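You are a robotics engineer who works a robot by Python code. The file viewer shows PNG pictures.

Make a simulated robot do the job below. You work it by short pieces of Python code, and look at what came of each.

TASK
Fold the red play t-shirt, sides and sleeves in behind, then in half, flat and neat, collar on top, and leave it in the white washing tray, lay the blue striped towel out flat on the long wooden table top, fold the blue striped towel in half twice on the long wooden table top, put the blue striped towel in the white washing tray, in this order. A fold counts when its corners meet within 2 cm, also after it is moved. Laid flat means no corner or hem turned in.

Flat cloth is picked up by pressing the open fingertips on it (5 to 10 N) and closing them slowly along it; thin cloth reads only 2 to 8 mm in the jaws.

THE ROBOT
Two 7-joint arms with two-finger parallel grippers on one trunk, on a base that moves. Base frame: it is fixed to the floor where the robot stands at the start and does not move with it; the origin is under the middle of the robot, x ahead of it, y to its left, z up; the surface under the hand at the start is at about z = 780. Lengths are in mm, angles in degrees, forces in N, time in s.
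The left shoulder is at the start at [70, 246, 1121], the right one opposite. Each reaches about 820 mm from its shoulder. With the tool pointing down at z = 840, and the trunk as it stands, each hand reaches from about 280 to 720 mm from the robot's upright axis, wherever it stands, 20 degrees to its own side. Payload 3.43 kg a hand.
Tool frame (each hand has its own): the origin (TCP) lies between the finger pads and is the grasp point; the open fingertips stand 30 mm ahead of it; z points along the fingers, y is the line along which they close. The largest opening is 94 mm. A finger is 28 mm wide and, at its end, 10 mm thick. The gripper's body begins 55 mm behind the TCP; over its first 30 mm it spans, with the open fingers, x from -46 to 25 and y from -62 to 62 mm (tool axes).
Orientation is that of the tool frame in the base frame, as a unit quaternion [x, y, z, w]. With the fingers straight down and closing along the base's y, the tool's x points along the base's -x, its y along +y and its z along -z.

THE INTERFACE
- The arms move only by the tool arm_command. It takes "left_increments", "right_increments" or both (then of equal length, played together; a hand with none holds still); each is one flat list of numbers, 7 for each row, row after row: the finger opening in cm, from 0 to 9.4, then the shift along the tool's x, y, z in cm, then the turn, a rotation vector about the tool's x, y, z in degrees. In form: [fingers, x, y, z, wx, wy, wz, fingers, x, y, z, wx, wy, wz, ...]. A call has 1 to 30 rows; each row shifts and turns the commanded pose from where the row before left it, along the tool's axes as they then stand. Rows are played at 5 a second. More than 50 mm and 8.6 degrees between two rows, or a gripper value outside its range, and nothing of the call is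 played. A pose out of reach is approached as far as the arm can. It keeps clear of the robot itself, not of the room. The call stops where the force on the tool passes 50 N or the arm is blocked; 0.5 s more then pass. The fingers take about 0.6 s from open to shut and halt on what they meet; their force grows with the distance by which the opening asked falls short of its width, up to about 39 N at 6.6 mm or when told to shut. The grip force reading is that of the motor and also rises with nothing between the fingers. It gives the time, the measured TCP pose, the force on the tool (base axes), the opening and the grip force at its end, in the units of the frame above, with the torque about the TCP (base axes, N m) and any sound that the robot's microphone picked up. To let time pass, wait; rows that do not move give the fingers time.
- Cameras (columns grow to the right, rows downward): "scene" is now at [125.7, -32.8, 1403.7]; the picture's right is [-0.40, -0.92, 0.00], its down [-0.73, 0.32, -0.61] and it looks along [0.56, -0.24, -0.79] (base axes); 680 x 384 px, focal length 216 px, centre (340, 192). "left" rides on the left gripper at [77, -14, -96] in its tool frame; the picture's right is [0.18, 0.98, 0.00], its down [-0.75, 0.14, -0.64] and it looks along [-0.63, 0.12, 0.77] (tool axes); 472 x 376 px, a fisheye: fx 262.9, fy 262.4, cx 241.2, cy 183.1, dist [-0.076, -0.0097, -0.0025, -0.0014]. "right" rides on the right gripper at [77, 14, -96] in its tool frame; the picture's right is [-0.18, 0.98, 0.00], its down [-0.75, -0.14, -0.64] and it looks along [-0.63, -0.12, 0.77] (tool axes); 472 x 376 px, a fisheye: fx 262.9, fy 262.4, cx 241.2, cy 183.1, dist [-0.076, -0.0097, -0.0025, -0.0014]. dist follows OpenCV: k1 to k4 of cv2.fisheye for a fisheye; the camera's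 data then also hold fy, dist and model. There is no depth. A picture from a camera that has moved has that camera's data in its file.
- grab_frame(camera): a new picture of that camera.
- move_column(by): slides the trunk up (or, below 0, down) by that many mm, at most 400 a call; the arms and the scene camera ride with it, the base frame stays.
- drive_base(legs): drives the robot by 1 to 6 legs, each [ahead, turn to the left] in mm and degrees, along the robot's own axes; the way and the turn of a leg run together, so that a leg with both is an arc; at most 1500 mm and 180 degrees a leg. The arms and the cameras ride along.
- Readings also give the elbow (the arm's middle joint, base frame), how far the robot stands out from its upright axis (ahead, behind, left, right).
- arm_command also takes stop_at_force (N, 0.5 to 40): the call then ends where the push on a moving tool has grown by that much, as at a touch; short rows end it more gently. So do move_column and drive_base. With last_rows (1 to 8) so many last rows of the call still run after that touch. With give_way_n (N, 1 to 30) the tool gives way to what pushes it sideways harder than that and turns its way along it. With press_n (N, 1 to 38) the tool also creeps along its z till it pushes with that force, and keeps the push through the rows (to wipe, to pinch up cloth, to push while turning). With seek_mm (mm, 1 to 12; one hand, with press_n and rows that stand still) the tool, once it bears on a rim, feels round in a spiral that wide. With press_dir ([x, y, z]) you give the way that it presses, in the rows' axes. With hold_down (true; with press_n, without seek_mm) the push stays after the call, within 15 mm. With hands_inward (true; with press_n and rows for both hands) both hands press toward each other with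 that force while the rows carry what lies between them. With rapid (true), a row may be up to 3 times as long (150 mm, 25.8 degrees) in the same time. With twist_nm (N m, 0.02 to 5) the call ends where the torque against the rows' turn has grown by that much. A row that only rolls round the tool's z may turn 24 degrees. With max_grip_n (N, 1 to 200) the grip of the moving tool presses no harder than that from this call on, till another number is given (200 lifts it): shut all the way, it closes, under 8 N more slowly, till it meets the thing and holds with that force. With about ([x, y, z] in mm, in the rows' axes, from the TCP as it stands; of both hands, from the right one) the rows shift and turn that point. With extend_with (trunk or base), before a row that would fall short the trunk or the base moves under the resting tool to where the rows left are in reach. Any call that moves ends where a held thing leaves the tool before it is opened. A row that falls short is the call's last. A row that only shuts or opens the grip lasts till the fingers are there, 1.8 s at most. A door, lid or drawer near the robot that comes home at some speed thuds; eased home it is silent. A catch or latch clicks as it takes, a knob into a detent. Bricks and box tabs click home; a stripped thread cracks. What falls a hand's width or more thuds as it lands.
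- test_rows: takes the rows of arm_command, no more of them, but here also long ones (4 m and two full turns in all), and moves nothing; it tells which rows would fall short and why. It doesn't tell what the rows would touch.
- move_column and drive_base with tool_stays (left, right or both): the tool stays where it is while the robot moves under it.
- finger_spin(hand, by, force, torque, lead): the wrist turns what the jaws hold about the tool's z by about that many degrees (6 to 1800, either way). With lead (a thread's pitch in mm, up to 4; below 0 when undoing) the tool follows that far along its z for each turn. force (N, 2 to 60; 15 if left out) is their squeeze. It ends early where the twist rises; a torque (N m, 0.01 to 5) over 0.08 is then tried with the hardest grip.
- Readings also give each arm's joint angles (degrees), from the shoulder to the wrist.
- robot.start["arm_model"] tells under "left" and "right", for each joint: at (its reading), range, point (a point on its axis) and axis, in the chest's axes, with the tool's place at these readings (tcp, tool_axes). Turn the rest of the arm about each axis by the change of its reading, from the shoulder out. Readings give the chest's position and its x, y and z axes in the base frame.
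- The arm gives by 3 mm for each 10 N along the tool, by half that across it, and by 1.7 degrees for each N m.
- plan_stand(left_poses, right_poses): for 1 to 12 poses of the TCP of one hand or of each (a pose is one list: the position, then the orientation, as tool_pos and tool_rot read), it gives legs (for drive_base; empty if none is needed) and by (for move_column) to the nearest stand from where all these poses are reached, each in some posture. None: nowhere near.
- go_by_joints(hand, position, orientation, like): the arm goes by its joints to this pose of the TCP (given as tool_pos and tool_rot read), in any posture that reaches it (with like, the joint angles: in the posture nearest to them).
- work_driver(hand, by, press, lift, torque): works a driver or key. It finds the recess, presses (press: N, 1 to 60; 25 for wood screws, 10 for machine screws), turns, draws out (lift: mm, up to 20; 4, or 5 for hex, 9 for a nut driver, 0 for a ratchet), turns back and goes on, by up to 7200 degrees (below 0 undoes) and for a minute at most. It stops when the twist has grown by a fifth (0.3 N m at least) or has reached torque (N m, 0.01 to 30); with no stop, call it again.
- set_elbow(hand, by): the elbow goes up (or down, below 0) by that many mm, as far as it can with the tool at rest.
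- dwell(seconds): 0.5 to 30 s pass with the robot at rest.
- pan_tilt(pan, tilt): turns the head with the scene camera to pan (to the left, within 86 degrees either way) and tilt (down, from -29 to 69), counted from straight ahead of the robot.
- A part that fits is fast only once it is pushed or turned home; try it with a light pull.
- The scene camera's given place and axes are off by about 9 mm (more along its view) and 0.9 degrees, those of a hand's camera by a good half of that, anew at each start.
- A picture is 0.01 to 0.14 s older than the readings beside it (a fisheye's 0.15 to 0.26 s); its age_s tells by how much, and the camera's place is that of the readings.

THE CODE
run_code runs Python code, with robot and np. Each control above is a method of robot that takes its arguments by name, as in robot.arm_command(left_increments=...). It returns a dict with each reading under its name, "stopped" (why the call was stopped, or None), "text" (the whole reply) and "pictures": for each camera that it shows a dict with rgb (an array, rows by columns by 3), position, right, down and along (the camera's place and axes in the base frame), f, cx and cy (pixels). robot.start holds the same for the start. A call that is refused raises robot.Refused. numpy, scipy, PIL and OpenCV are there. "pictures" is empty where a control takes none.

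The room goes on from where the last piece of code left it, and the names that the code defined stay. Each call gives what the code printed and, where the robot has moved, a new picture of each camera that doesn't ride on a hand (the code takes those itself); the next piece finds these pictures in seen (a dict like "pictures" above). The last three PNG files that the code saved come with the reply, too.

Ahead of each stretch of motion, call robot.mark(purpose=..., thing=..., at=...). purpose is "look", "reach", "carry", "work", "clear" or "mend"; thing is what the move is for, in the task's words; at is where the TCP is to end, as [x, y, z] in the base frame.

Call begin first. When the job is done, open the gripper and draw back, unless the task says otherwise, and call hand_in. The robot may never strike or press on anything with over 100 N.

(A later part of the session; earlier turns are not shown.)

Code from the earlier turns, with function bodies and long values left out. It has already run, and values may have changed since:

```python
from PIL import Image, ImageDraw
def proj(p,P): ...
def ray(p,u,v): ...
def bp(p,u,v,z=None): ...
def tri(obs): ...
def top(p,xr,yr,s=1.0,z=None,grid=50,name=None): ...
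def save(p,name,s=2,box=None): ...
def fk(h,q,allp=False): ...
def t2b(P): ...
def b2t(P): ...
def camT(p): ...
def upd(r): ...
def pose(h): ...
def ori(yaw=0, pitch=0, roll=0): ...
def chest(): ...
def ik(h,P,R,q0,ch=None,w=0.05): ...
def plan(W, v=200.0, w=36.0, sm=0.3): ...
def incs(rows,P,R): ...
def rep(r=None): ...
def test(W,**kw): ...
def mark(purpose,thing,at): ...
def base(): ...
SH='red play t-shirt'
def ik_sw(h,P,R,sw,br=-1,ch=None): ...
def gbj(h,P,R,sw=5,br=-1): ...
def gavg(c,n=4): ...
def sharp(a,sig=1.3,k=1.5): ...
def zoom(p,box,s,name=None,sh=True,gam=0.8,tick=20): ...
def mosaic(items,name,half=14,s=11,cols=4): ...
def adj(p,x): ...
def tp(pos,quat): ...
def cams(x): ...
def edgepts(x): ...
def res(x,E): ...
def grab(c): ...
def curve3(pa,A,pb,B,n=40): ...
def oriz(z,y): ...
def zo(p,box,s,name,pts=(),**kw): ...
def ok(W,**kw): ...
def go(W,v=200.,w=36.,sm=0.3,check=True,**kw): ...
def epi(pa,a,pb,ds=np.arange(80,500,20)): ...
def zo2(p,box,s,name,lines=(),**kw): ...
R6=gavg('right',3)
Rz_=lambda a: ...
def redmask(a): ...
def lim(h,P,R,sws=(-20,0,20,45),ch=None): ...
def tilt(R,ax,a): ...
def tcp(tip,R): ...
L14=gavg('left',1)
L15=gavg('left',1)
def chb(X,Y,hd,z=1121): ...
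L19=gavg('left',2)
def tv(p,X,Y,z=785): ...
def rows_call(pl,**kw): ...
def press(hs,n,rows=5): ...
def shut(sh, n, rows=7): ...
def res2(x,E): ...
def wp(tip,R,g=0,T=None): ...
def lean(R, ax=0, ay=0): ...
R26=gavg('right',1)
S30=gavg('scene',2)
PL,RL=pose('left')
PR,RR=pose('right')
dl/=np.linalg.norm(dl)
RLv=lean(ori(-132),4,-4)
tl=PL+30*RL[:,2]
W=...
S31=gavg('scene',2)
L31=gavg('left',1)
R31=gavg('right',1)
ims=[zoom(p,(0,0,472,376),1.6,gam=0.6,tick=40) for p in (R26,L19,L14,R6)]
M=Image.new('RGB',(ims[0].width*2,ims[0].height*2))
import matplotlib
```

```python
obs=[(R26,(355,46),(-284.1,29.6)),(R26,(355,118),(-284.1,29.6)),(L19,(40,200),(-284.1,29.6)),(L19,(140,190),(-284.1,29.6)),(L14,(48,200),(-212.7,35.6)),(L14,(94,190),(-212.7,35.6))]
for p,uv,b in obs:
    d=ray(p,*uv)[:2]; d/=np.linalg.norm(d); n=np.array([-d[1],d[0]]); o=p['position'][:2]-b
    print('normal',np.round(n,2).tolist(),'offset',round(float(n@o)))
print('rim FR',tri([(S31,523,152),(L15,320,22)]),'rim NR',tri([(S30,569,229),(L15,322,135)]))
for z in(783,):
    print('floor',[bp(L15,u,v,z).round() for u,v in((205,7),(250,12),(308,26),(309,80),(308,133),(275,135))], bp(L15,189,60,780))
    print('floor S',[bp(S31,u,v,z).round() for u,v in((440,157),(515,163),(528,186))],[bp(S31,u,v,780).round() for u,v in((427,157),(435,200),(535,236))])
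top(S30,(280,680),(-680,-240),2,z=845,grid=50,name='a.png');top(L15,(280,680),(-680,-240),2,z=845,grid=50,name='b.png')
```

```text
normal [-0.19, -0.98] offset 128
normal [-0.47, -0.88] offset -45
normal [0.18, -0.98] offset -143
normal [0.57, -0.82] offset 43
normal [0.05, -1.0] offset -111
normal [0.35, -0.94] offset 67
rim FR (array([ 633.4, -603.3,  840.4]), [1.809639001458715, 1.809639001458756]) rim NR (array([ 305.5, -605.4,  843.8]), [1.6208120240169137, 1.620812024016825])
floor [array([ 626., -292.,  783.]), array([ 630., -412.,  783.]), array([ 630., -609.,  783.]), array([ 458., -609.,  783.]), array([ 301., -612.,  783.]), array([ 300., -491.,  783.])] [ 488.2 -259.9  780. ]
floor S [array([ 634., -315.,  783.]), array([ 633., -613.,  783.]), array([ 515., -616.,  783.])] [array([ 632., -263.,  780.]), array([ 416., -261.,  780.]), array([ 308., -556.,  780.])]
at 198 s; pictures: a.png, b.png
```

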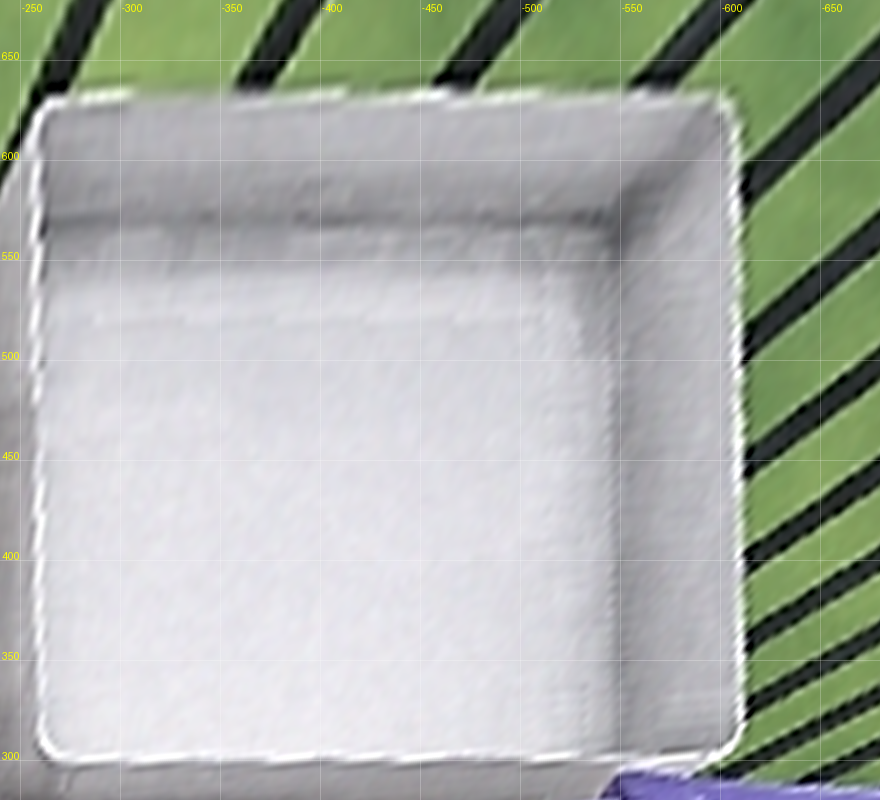

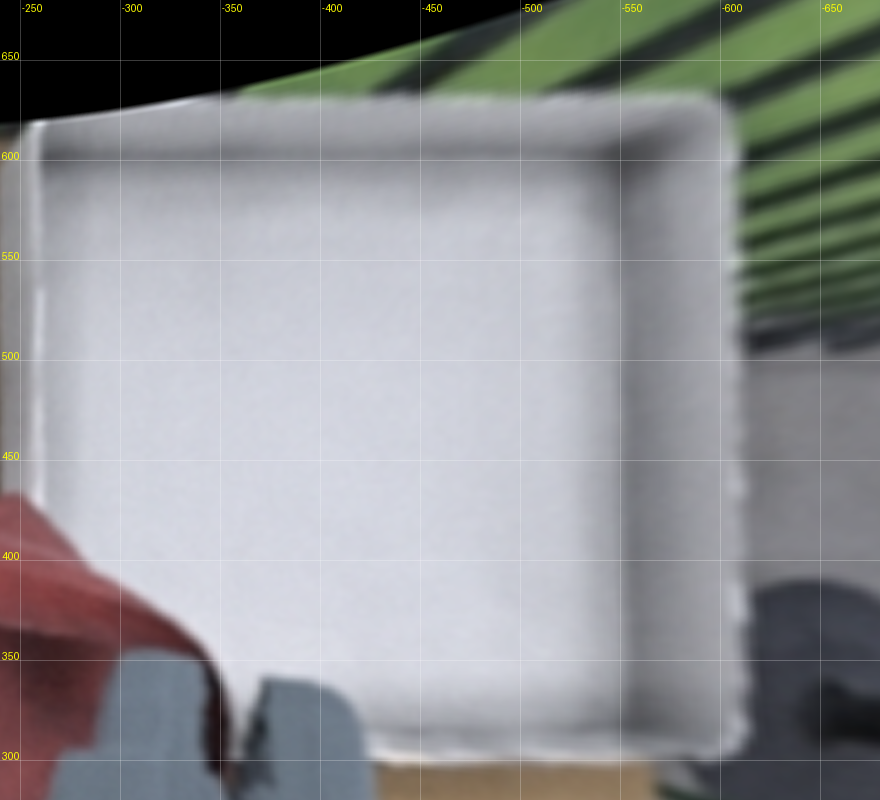

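```python
top(L31,(130,340),(170,320),4.5,z=786,grid=25,name='a.png')
RLh=lean(ori(0),6);RRh=lean(ori(180),-6)
for hd in(15,25):
    ch_=chb(-174,35,hd); print(hd)
    lim('left',tcp([188,270,785],RLh),RLh,(-10,15),ch_); lim('right',tcp([302,270,785],RRh),RRh,(-10,15),ch_)
for hd in(25,10,-5,-15):
    ch_=chb(-174,35,hd); print('top',hd)
    lim('left',tcp([185,70,970],RLh),RLh,(-10,15),ch_); lim('right',tcp([299,70,970],RRh),RRh,(-10,15),ch_)
for hd in(-5,-15):
    ch_=chb(-174,35,hd); print('end',hd)
    a=lean(RLh,0,25);b=lean(RRh,0,25)
    lim('left',tcp([180,-112,800],a),a,(-10,15),ch_); lim('right',tcp([294,-112,800],b),b,(-10,15),ch_)
```

```text
15
left [185.0, 270.0, 815.0] sw-10: e0 m22(j4) el[-39, 535, 1033] | sw15: e0 m22(j4) el[-2, 528, 1138]
right [305.0, 270.0, 815.0] sw-10: e0 m13(j2) el[198, -37, 1051] | sw15: e0 m11(j2) el[202, -30, 1091]
25
left [185.0, 270.0, 815.0] sw-10: e0 m32(j4) el[-60, 518, 1033] | sw15: e0 m32(j4) el[-29, 512, 1132]
right [305.0, 270.0, 815.0] sw-10: e0 m32(j2) el[254, -56, 1043] | sw15: e0 m30(j2) el[260, -44, 1105]
top 25
left [182.0, 70.0, 1000.0] sw-10: e0 m22(j2) el[61, 381, 1112] | sw15: e0 m24(j2) el[46, 385, 1207]
right [302.0, 70.0, 1000.0] sw-10: e0 m33(j6) el[269, -252, 1109] | sw15: e0 m33(j4) el[252, -258, 1210]
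top 10
left [182.0, 70.0, 1000.0] sw-10: e0 m29(j4) el[124, 393, 1107] | sw15: e0 m29(j4) el[106, 400, 1211]
right [302.0, 70.0, 1000.0] sw-10: e0 m33(j6) el[225, -243, 1115] | sw15: e0 m49(j2) el[212, -247, 1203]
top -5
left [182.0, 70.0, 1000.0] sw-10: e0 m15(j4) el[182, 393, 1101] | sw15: e0 m15(j4) el[160, 405, 1213]
right [302.0, 70.0, 1000.0] sw-10: e0 m24(j2) el[165, -220, 1124] | sw15: e0 m25(j2) el[156, -222, 1193]
top -15
left [182.0, 70.0, 1000.0] sw-10: e0 m6(j4) el[215, 389, 1097] | sw15: e0 m6(j4) el[190, 404, 1212]
right [302.0, 70.0, 1000.0] sw-10: e0 m8(j2) el[119, -191, 1131] | sw15: e0 m9(j2) el[113, -192, 1184]
end -5
left [177.0, -125.0, 827.0] sw-10: e0 m4(j2) el[156, 129, 1040] | sw15: e0 m0(j2) el[160, 114, 1103]
right [297.0, -125.0, 827.0] sw-10: e0 m45(j3) el[62, -420, 1032] | sw15: e0 m45(j7) el[86, -416, 1121]
end -15
left [177.0, -125.0, 827.0] sw-10: e0 m14(j7) el[204, 126, 1036] | sw15: e0 m13(j2) el[208, 108, 1111]
right [297.0, -125.0, 827.0] sw-10: e0 m51(j3) el[45, -397, 1035] | sw15: e0 m41(j7) el[64, -393, 1113]
at 198 s; pictures: a.png
```

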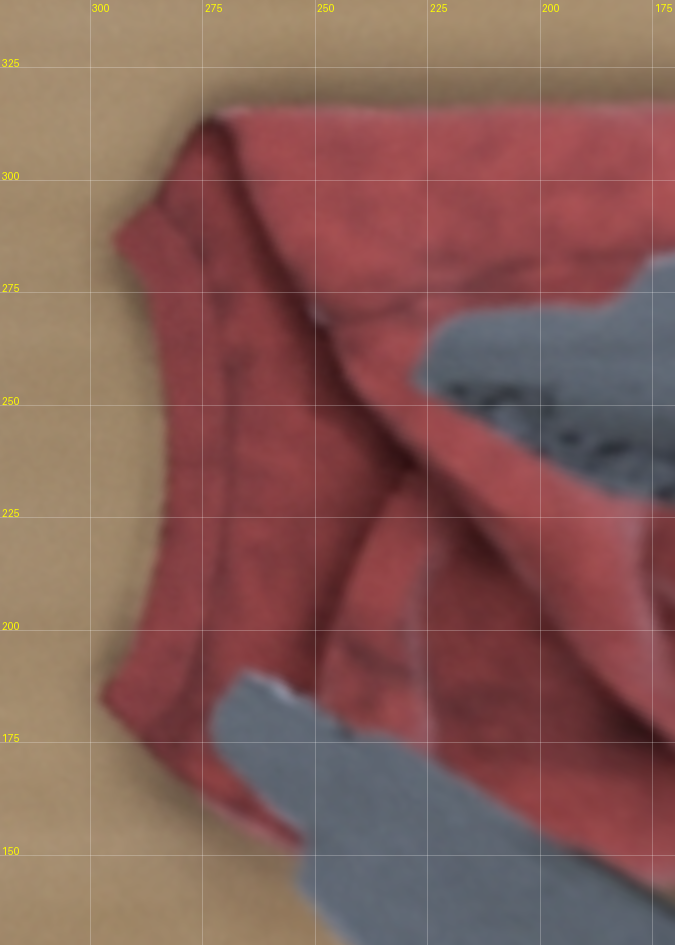

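```python
mark('reach',SH,[176,270,815])
r=upd(robot.drive_base(legs=[[0,20]])); print(r['stopped'],base()); rep()
RLh=lean(ori(0),3);RRh=lean(ori(180),-3)
W={'left':[([160,330,915],ori(-45),50),wp([176,270,850],RLh,52)],'right':[([320,130,920],ori(140),50),wp([302,270,850],RRh,52)]}
go(W,v=200,w=40)
S32=gavg('scene',1);L32=gavg('left',2);R32=gavg('right',2)
top(L32,(130,340),(170,320),4,z=787,grid=25,name='a.png');top(R32,(130,340),(170,320),4,z=787,grid=25,name='b.png')
```

```text
None (array([-172.6,   31.7]), 20.0)
left [124.9 412.3 925.7] z [0.0, 0.0, -1.0] y [0.98, -0.18, 0.0] open 38.7 grip 0.1 F [-0.4 -0.2  0.1] q [109, 69, 68, 125, -56, -100, -35] el [-165.6  577.3 1154. ]
right [262.7 -30.9 930.2] z [0.16, 0.06, -0.98] y [-0.99, 0.01, -0.16] open 38.4 grip 0.1 F [ 0.7 -0.4  0.1] q [107, 68, 72, 136, -68, -96, 28] el [ 184.6 -372.2 1151. ]
left [173.9 270.7 879.5] z [0.05, -0.0, -1.0] y [0.0, 1.0, -0.0] open 52.2 grip 0.0 F [-0.4  0.6  0.3] q [113, 37, 58, 121, -64, -76, 80] el [ -26.7  513.5 1201. ]
right [302.8 270.5 879.6] z [-0.05, -0.0, -1.0] y [-0.0, -1.0, 0.0] open 51.6 grip 0.0 F [0.2 0.1 0.5] q [85, 2, 88, 64, -58, -104, -65] el [ 238.9  -55.7 1095. ]
at 204 s; pictures: scene, a.png, b.png
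```

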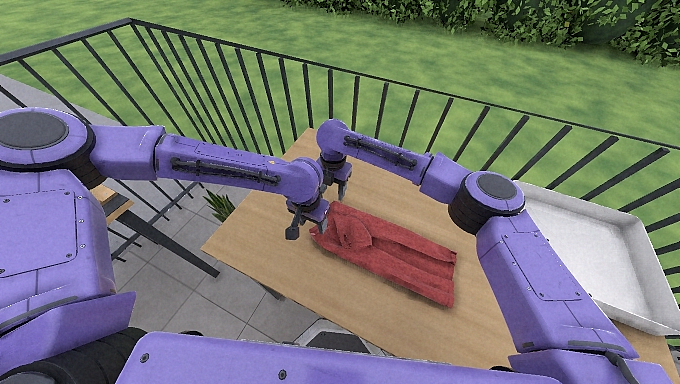

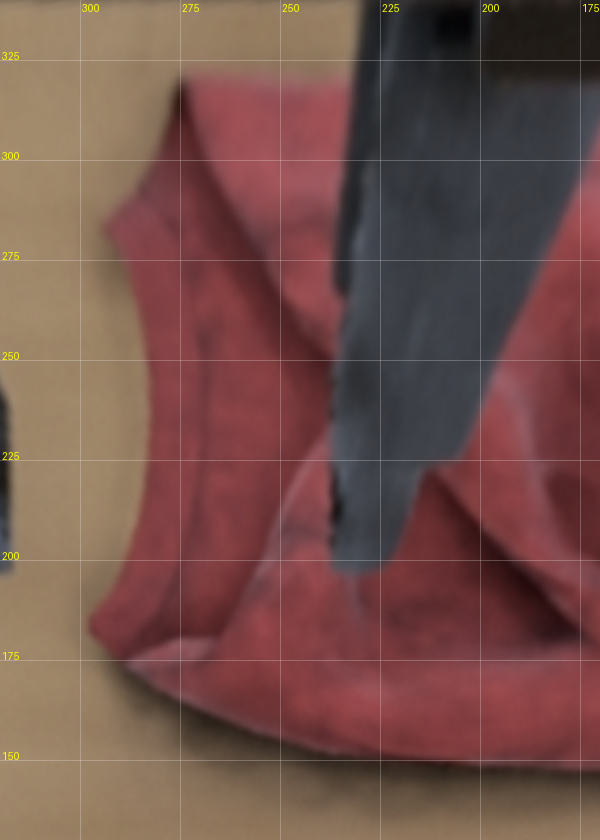

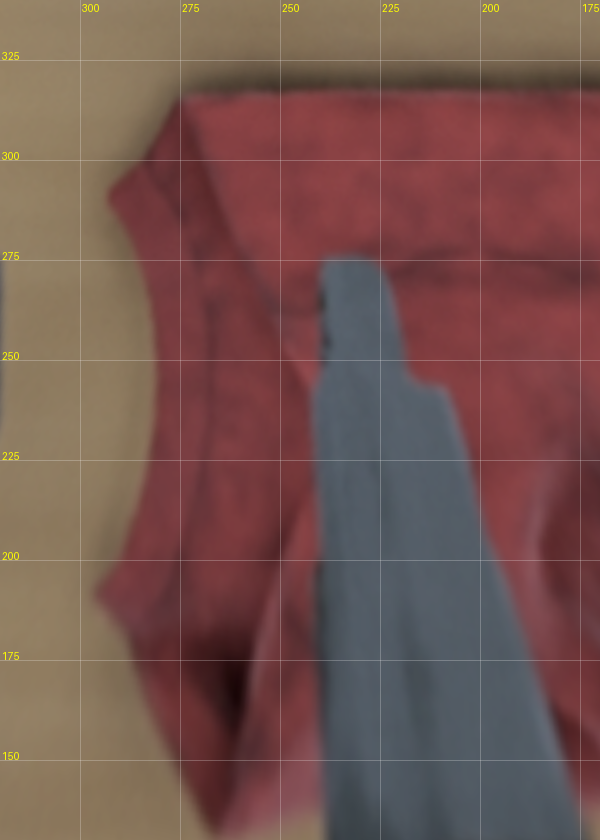

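```python
RLh=lean(ori(0),1.5,-5);RRh=lean(ori(180),-1.5,-5)
W={'left':[wp([173,270,810],RLh,52),wp([173,270,787],RLh,52)],'right':[wp([303,270,810],RRh,48),wp([303,270,787],RRh,48)]}
go(W,v=[100,60],quiet=True)
press(['left','right'],7,rows=7)
L33=gavg('left',1);R33=gavg('right',1); zoom(L33,(120,40,360,230),4,'b.png');zoom(R33,(110,40,350,230),4,'c.png')
```

```text
left [172.3 271.8 813.7] z [0.03, -0.08, -1.0] y [-0.0, 1.0, -0.08] open 51.3 grip 0.6 F [-0.4  1.   5.5] q [103, 37, 56, 117, -72, -67, 75] el [ -18.7  518.1 1161.1]
right [304.2 272.2 812.8] z [-0.03, -0.08, -1.0] y [-0.0, -1.0, 0.08] open 48.6 grip 0.0 F [0.8 0.8 6.7] q [80, -4, 82, 54, -62, -100, -70] el [ 220.9  -28.9 1070. ]
at 207 s; pictures: scene, b.png, c.png
```

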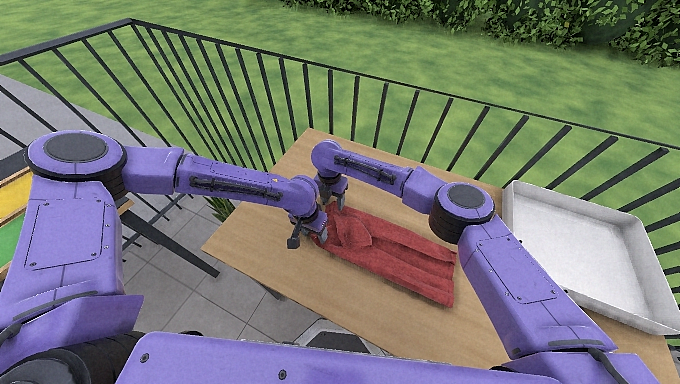

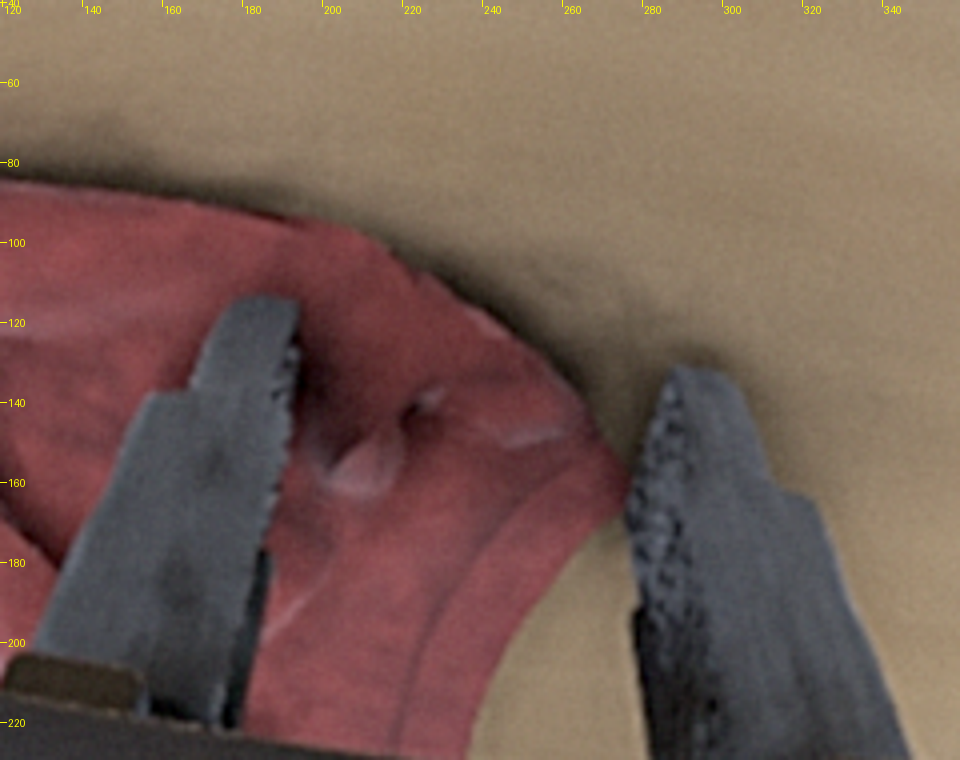

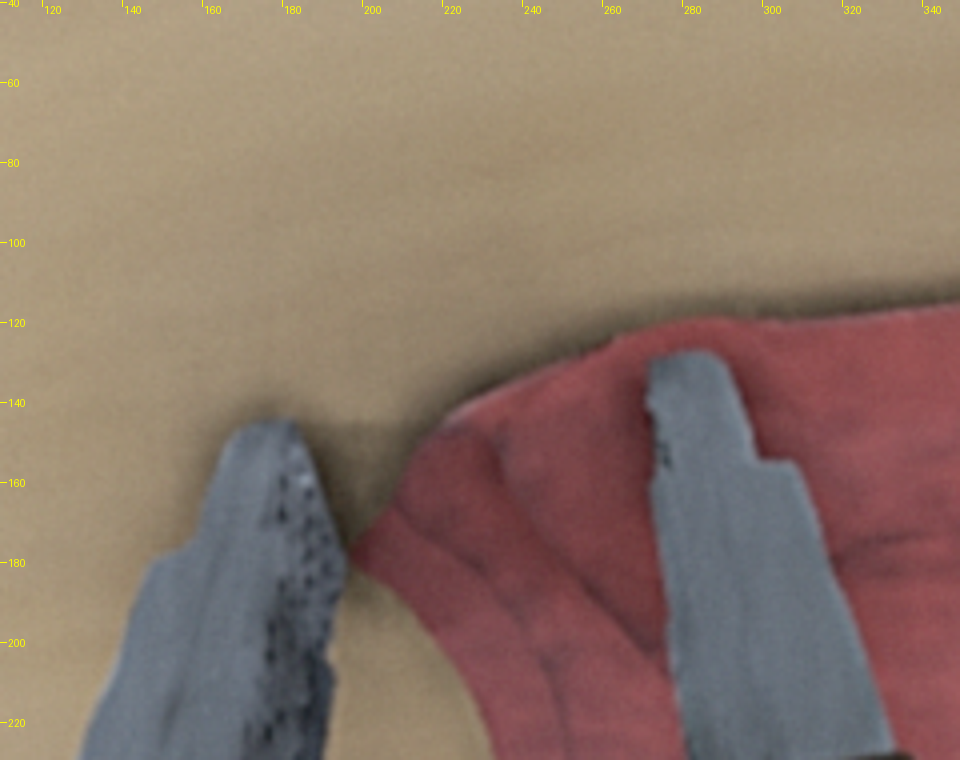

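```python
shut({'left':[0,-22,0],'right':[0,-21,0]},7,rows=8)
L33=gavg('left',1);R33=gavg('right',1); zoom(L33,(120,40,360,230),4,'b.png');zoom(R33,(110,40,350,230),4,'c.png')
```

```text
left [172.4 250.9 814.1] z [0.04, -0.09, -1.0] y [-0.0, 1.0, -0.09] open 7.5 grip 8.4 F [0.4 1.9 7.4] q [103, 34, 56, 117, -73, -66, 78] el [  -5.6  506.6 1163. ]
right [303.5 252.3 813.8] z [-0.03, -0.08, -1.0] y [-0.0, -1.0, 0.08] open 4.2 grip 39.0 F [0.4 1.4 6.5] q [82, 0, 81, 61, -62, -100, -68] el [ 233.3  -51.2 1075. ]
at 211 s; pictures: scene, b.png, c.png
```

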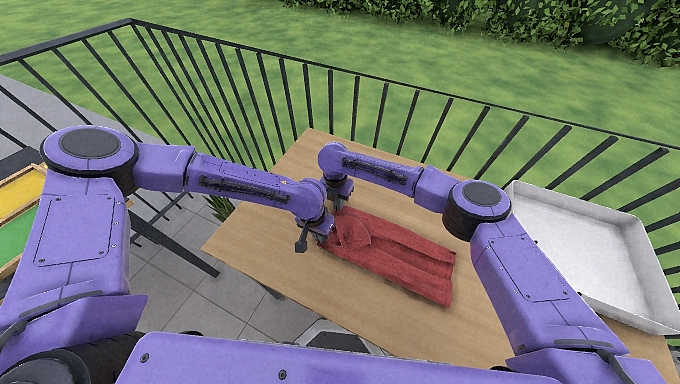

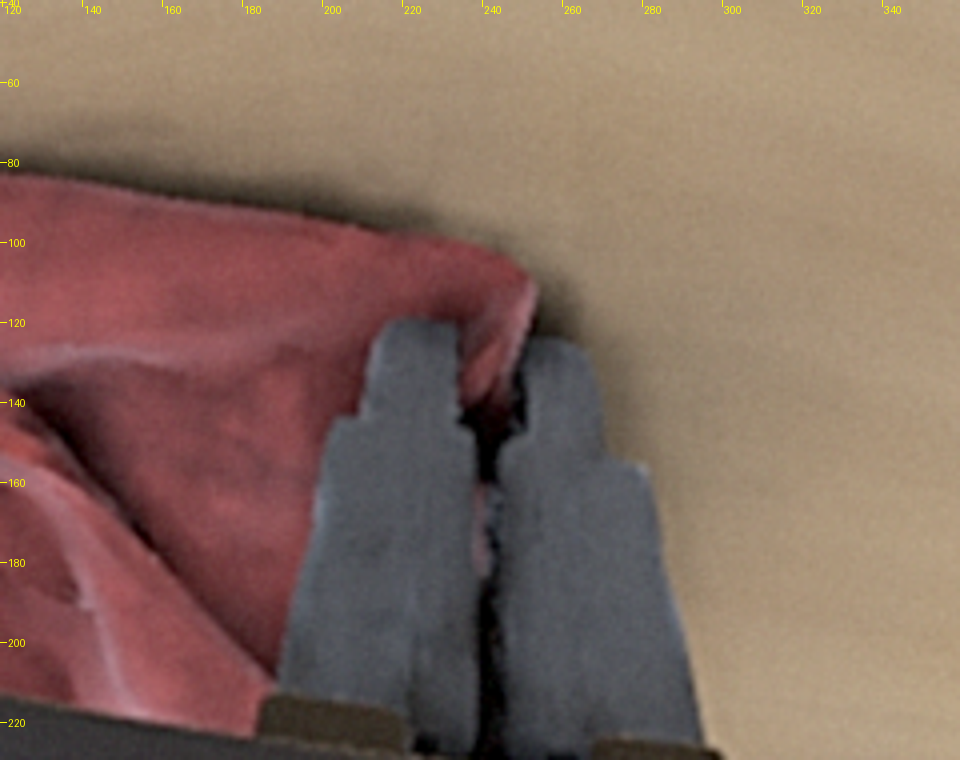

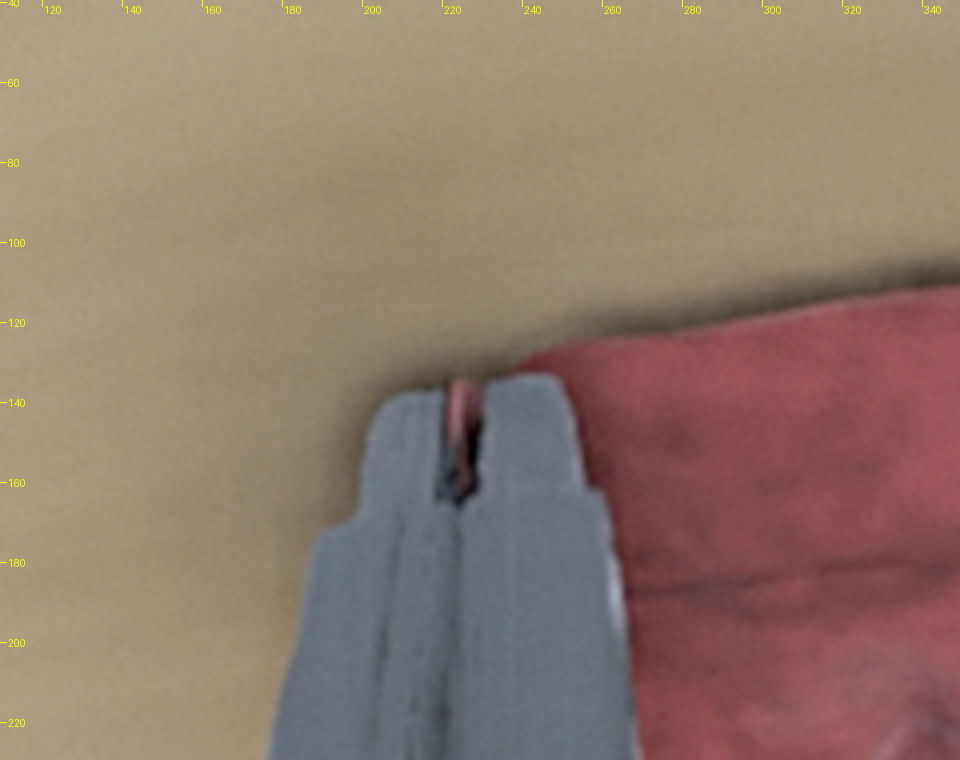

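```python
def pairwp(XL,XR,Y,z,ay,ax=3): return wp([XL,Y,z],lean(ori(0),ax,ay)),wp([XR,Y,z],lean(ori(180),-ax,ay))
pts=[pairwp(173,303,238,803,-8),pairwp(173,303,195,850,-14),pairwp(172,302,135,905,-12),pairwp(171,301,70,942,0)]
W={'left':[p[0] for p in pts],'right':[p[1] for p in pts]}
mark('work',SH,[168,-95,845])
go(W,v=[80,120,130,130],w=30)
S34=gavg('scene',1);L34=gavg('left',1);R34=gavg('right',1)
zoom(S34,(280,130,500,330),5,'a.png');zoom(L34,(60,0,420,260),2.8,'b.png');zoom(R34,(60,0,420,260),2.8,'c.png')
```

```text
left [170.6  69.3 968.7] z [0.04, 0.0, -1.0] y [0.0, 1.0, 0.0] open 4.5 grip 38.9 F [ 0.1 -0.1  0. ] q [122, 4, 73, 107, -42, -80, 97] el [  45.7  365.5 1267. ]
right [303.4  69.3 969.2] z [-0.06, -0.0, -1.0] y [-0.0, -1.0, 0.0] open 3.9 grip 39.4 F [-0.1 -0.1 -0.1] q [99, 43, 86, 107, -44, -110, -60] el [ 250.3 -258.9 1155. ]
at 216 s; pictures: scene, a.png, b.png, c.png
```

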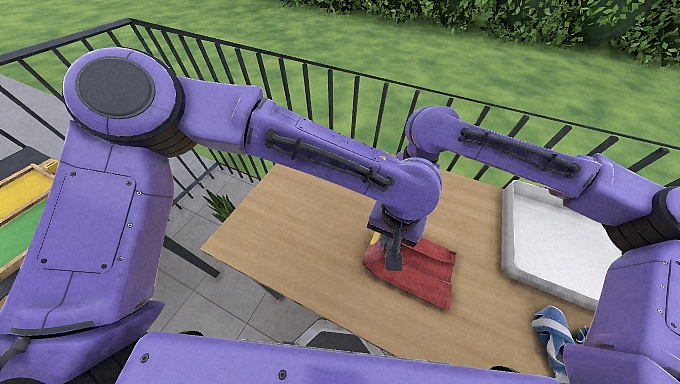

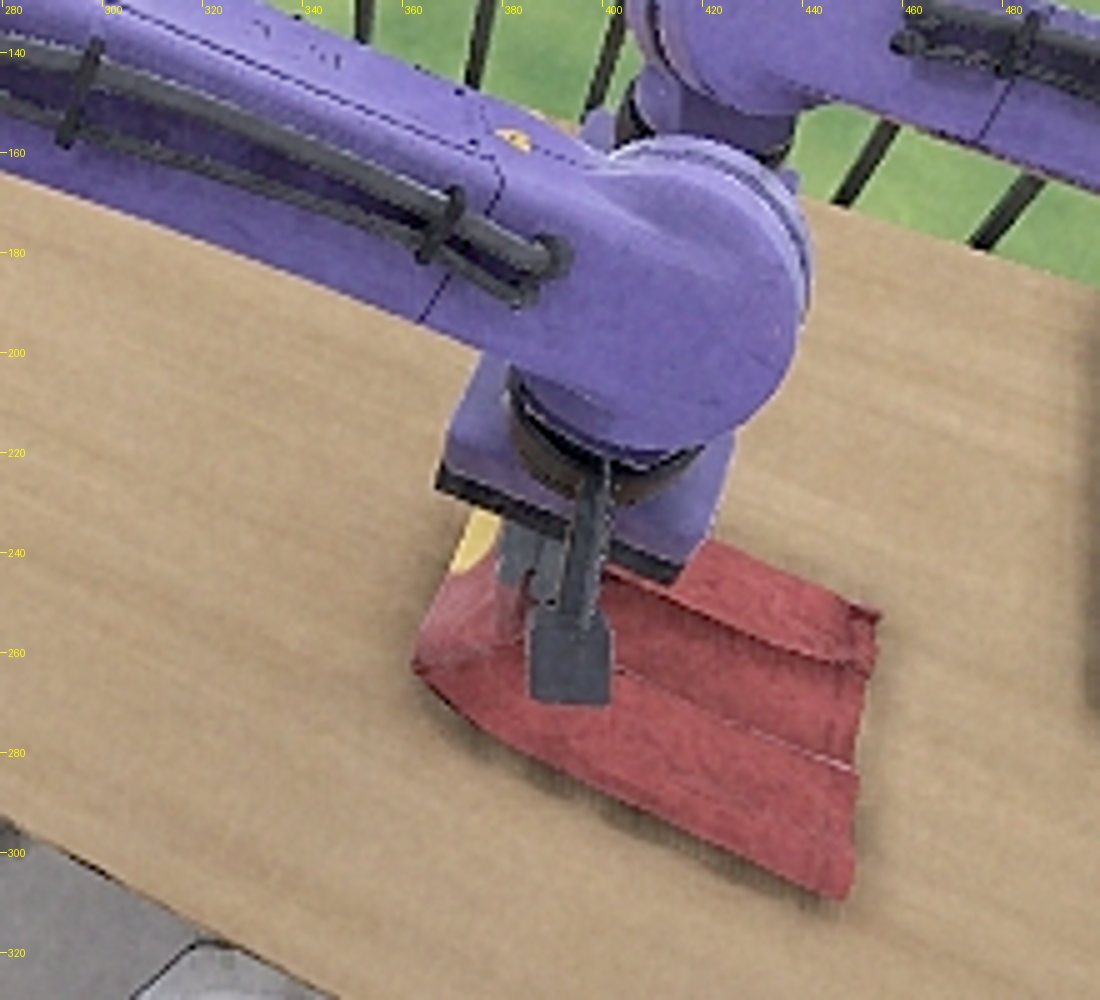

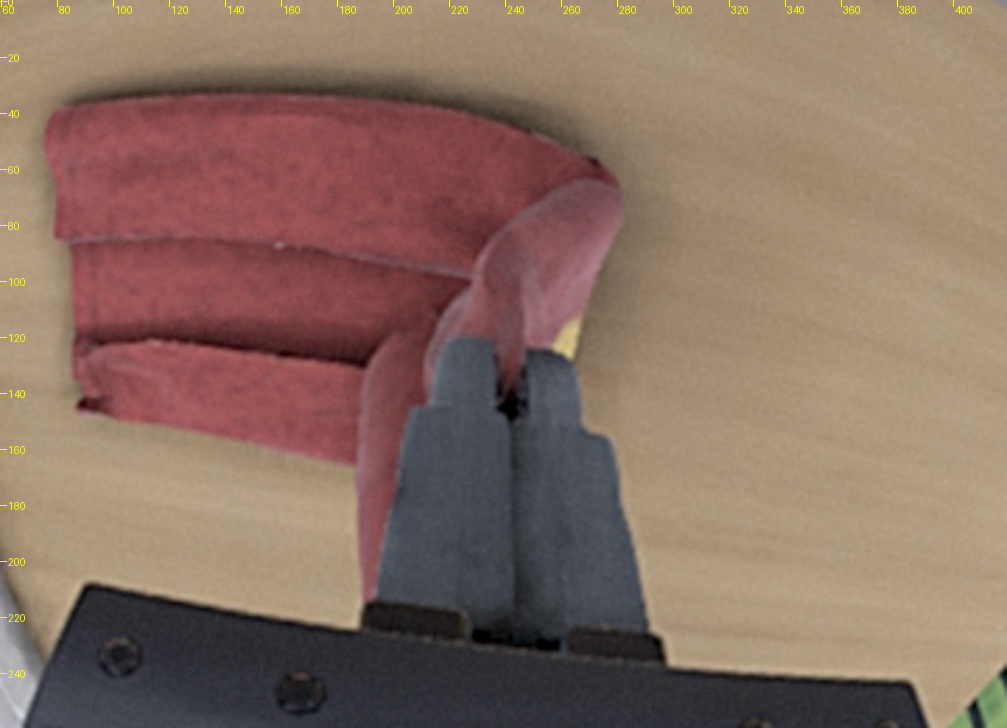

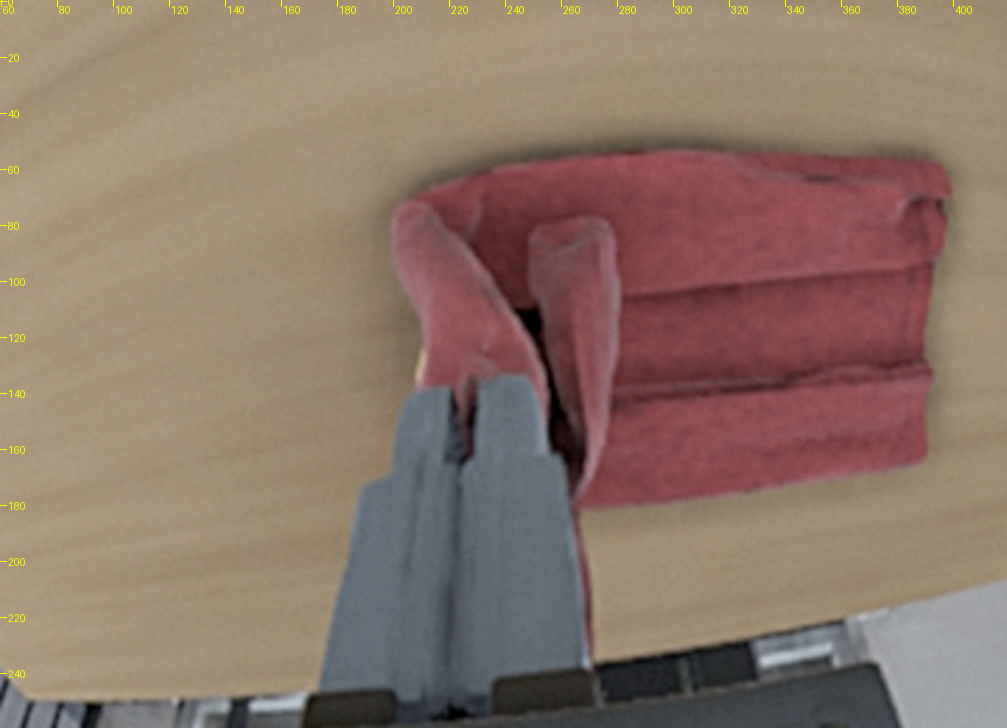

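```python
r=upd(robot.drive_base(legs=[[0,-30]],tool_stays='both')); rep(r); print(base())
S35=gavg('scene',1);L35=gavg('left',1);R35=gavg('right',1)
print('hem L',[bp(L35,u,v,786).round() for u,v in((77,39),(80,85),(88,146))],'hem R',[bp(R35,u,v,786).round() for u,v in((398,60),(390,164))])
top(L35,(100,380),(-200,150),2.8,z=786,grid=25,name='a.png');top(R35,(100,380),(-200,150),2.8,z=786,grid=25,name='b.png')
```

```text
left [170.5  71.4 968.7] z [0.05, -0.0, -1.0] y [-0.0, 1.0, -0.0] open 4.5 grip 39.0 F [0.4 0.2 0.7] q [135, 36, 58, 134, -46, -77, 115] el [ 143.7  381.  1287. ]
right [303.2  72.1 968.8] z [-0.05, -0.0, -1.0] y [0.01, -1.0, 0.0] open 3.9 grip 38.8 F [-0.1 -0.7  0.1] q [94, -5, 91, 69, -46, -115, -78] el [ 142.  -215.7 1143. ]
(array([-175.1,   35.1]), -9.7)
hem L [array([ 145., -137.,  786.]), array([ 212., -132.,  786.]), array([ 312., -130.,  786.])] hem R [array([ 307., -136.,  786.]), array([ 135., -146.,  786.])]
at 221 s; pictures: scene, a.png, b.png
```

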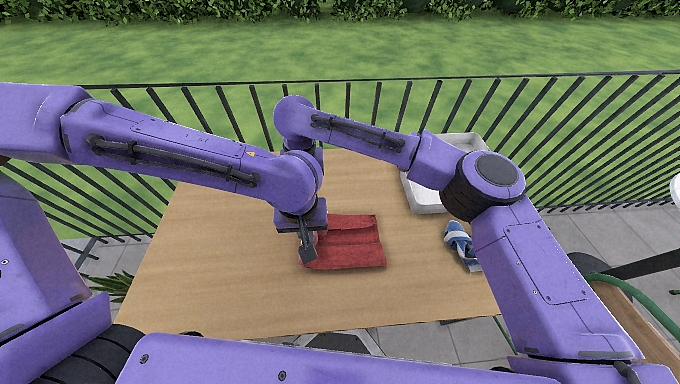

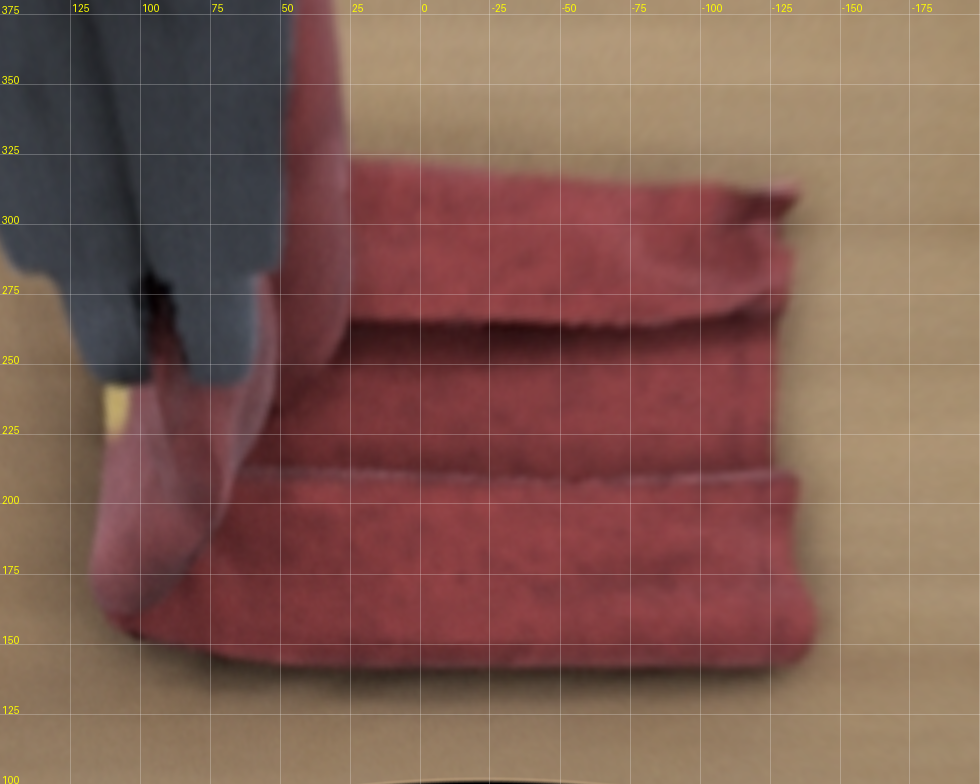

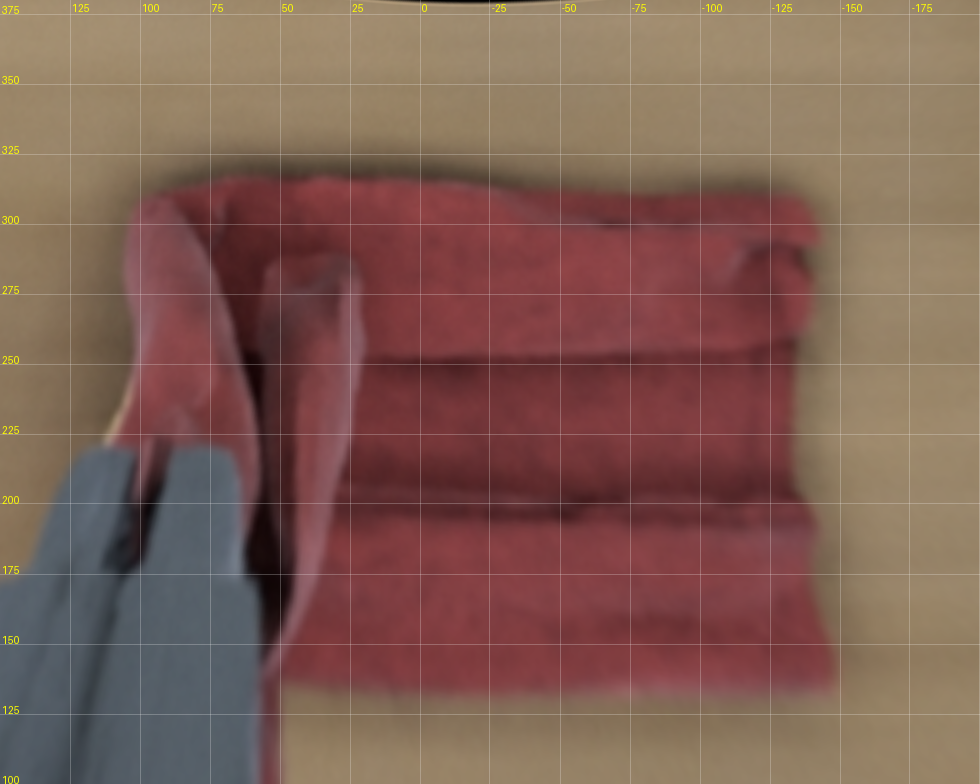

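```python
pts=[pairwp(169,300,20,934,10),pairwp(167,298,-40,895,20),pairwp(166,297,-85,845,26),pairwp(165,296,-103,808,28)]
W={'left':[p[0] for p in pts],'right':[p[1] for p in pts]}
go(W,v=[110,110,100,70],w=30)
S36=gavg('scene',1);L36=gavg('left',1);R36=gavg('right',1)
zoom(S36,(270,160,450,310),6,'a.png');zoom(L36,(60,0,420,260),2.8,'b.png');zoom(R36,(60,0,420,260),2.8,'c.png')
```

```text
left [ 163.8 -117.2  834.5] z [0.05, 0.47, -0.88] y [-0.01, 0.88, 0.47] open 4.5 grip 38.5 F [ 0.   0.9 -0.5] q [101, -22, 60, 75, -34, -108, 132] el [ 166.5   92.3 1156.1]
right [ 297.2 -117.3  834.1] z [-0.05, 0.47, -0.88] y [-0.0, -0.88, -0.47] open 3.9 grip 39.2 F [ 0.3 -0.   1.4] q [63, 38, 106, 94, -62, -87, -116] el [  42.4 -413.4 1016. ]
at 227 s; pictures: scene, a.png, b.png, c.png
```

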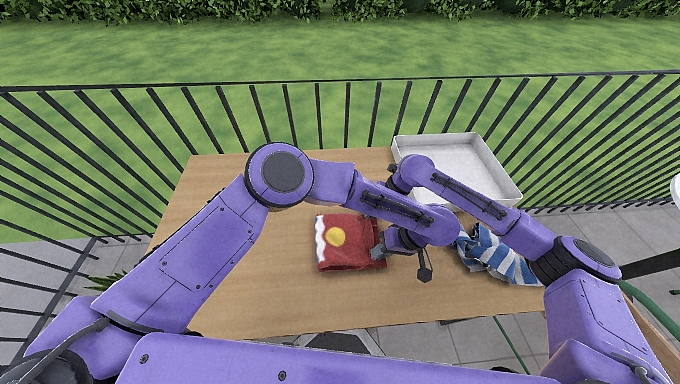

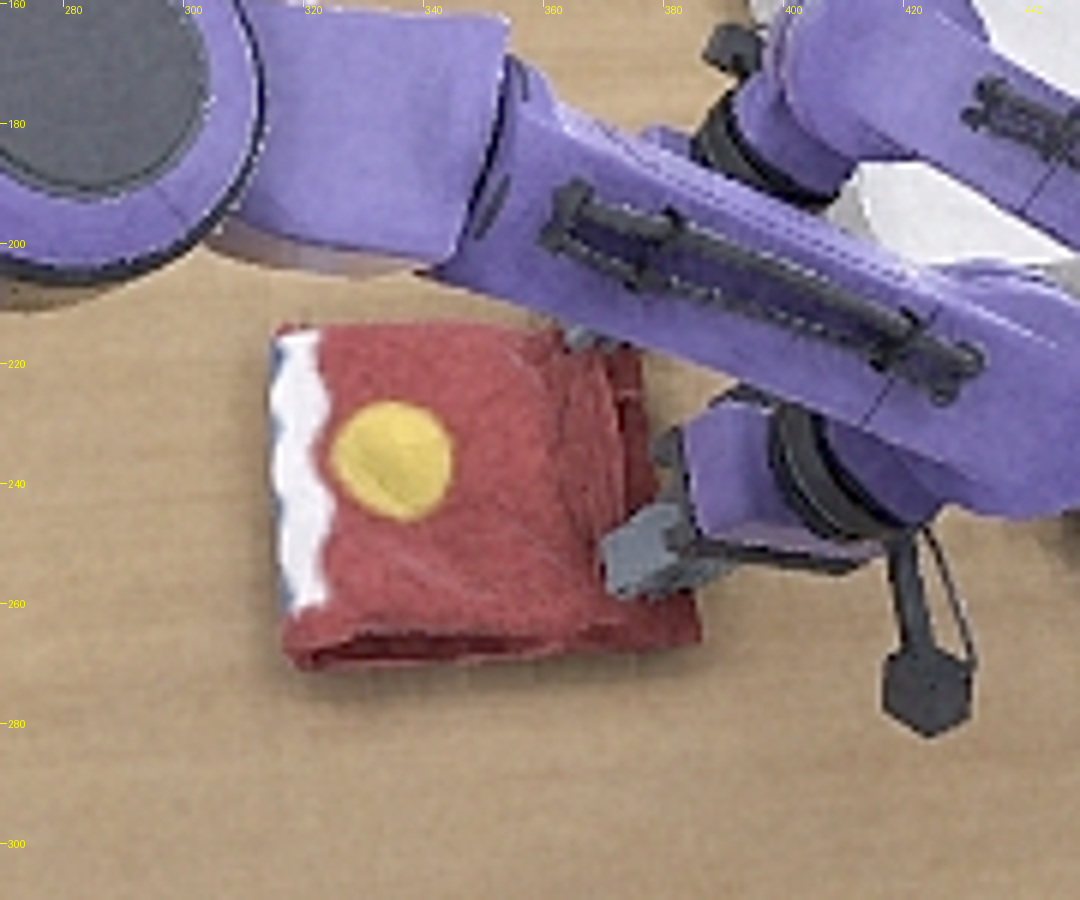

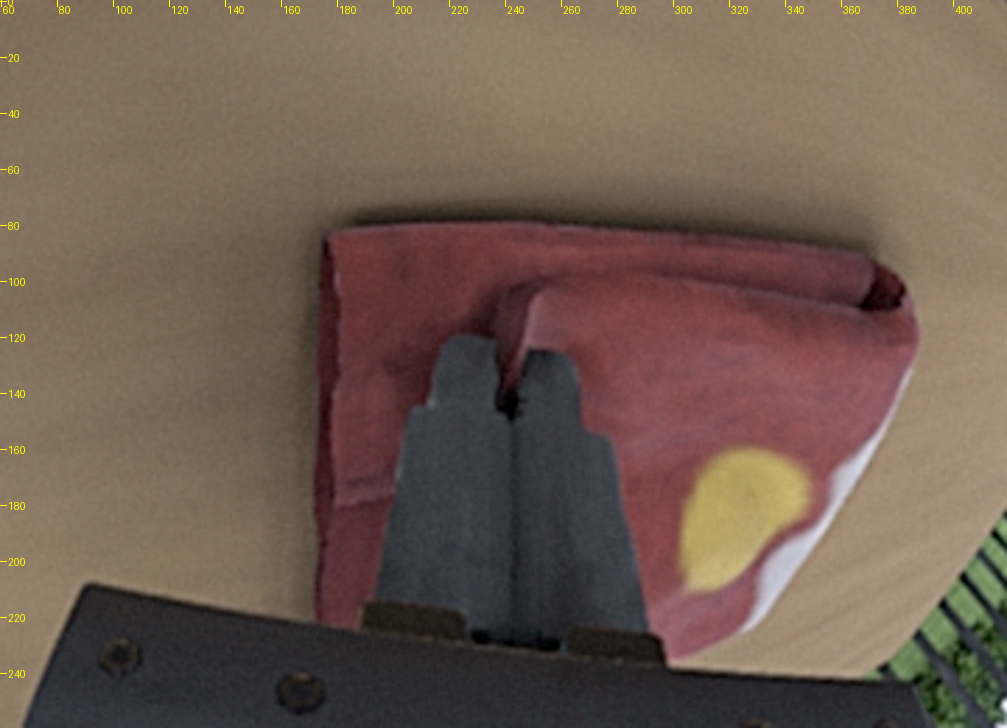

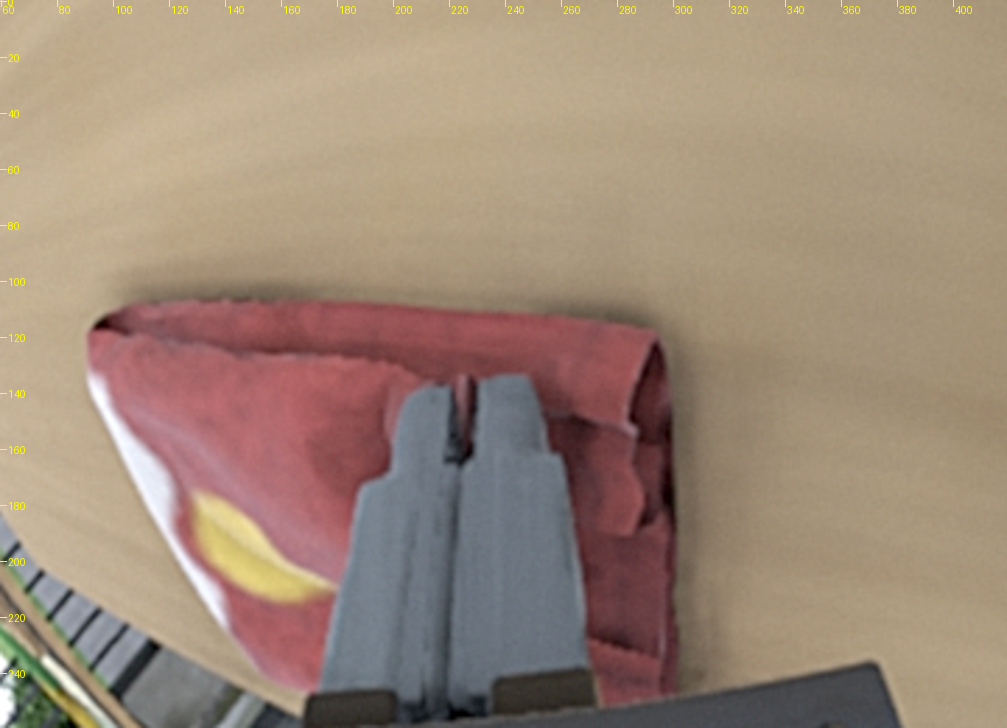

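```python
def pw(XL,XR,Y,z,ay,g,T=None,ax=3): return wp([XL,Y,z],lean(ori(0),ax,ay),g,T),wp([XR,Y,z],lean(ori(180),-ax,ay),g,T)
pts=[pw(164,296,-106,806,27,0),pw(164,296,-112,806,25,18,0.5),pw(164,296,-146,803,12,18),pw(164,296,-160,825,6,24),pw(164,298,-140,880,0,60)]
W={'left':[p[0] for p in pts],'right':[p[1] for p in pts]}
mark('clear',SH,[164,-140,910])
go(W,v=[50,50,60,80,110],w=30)
S37=gavg('scene',2);L37=gavg('left',2);R37=gavg('right',2)
top(S37,(100,360),(-200,120),3,z=795,grid=25,name='a.png');top(L37,(100,360),(-200,120),3,z=795,grid=25,name='b.png');top(R37,(100,360),(-200,120),3,z=795,grid=25,name='c.png')
```

```text
left [ 162.6 -140.1  910. ] z [0.05, 0.0, -1.0] y [0.0, 1.0, 0.0] open 60.3 grip 0.1 F [-0.2  0.7 -0.2] q [103, -1, 76, 97, -54, -90, 132] el [ 207.5  181.  1180. ]
right [ 299.6 -139.4  909.8] z [-0.05, 0.0, -1.0] y [0.0, -1.0, -0.0] open 60.3 grip 0.0 F [ 0.2 -1.1  0. ] q [84, 32, 94, 95, -55, -114, -89] el [  86.5 -390.9 1095. ]
at 231 s; pictures: scene, a.png, b.png, c.png
```

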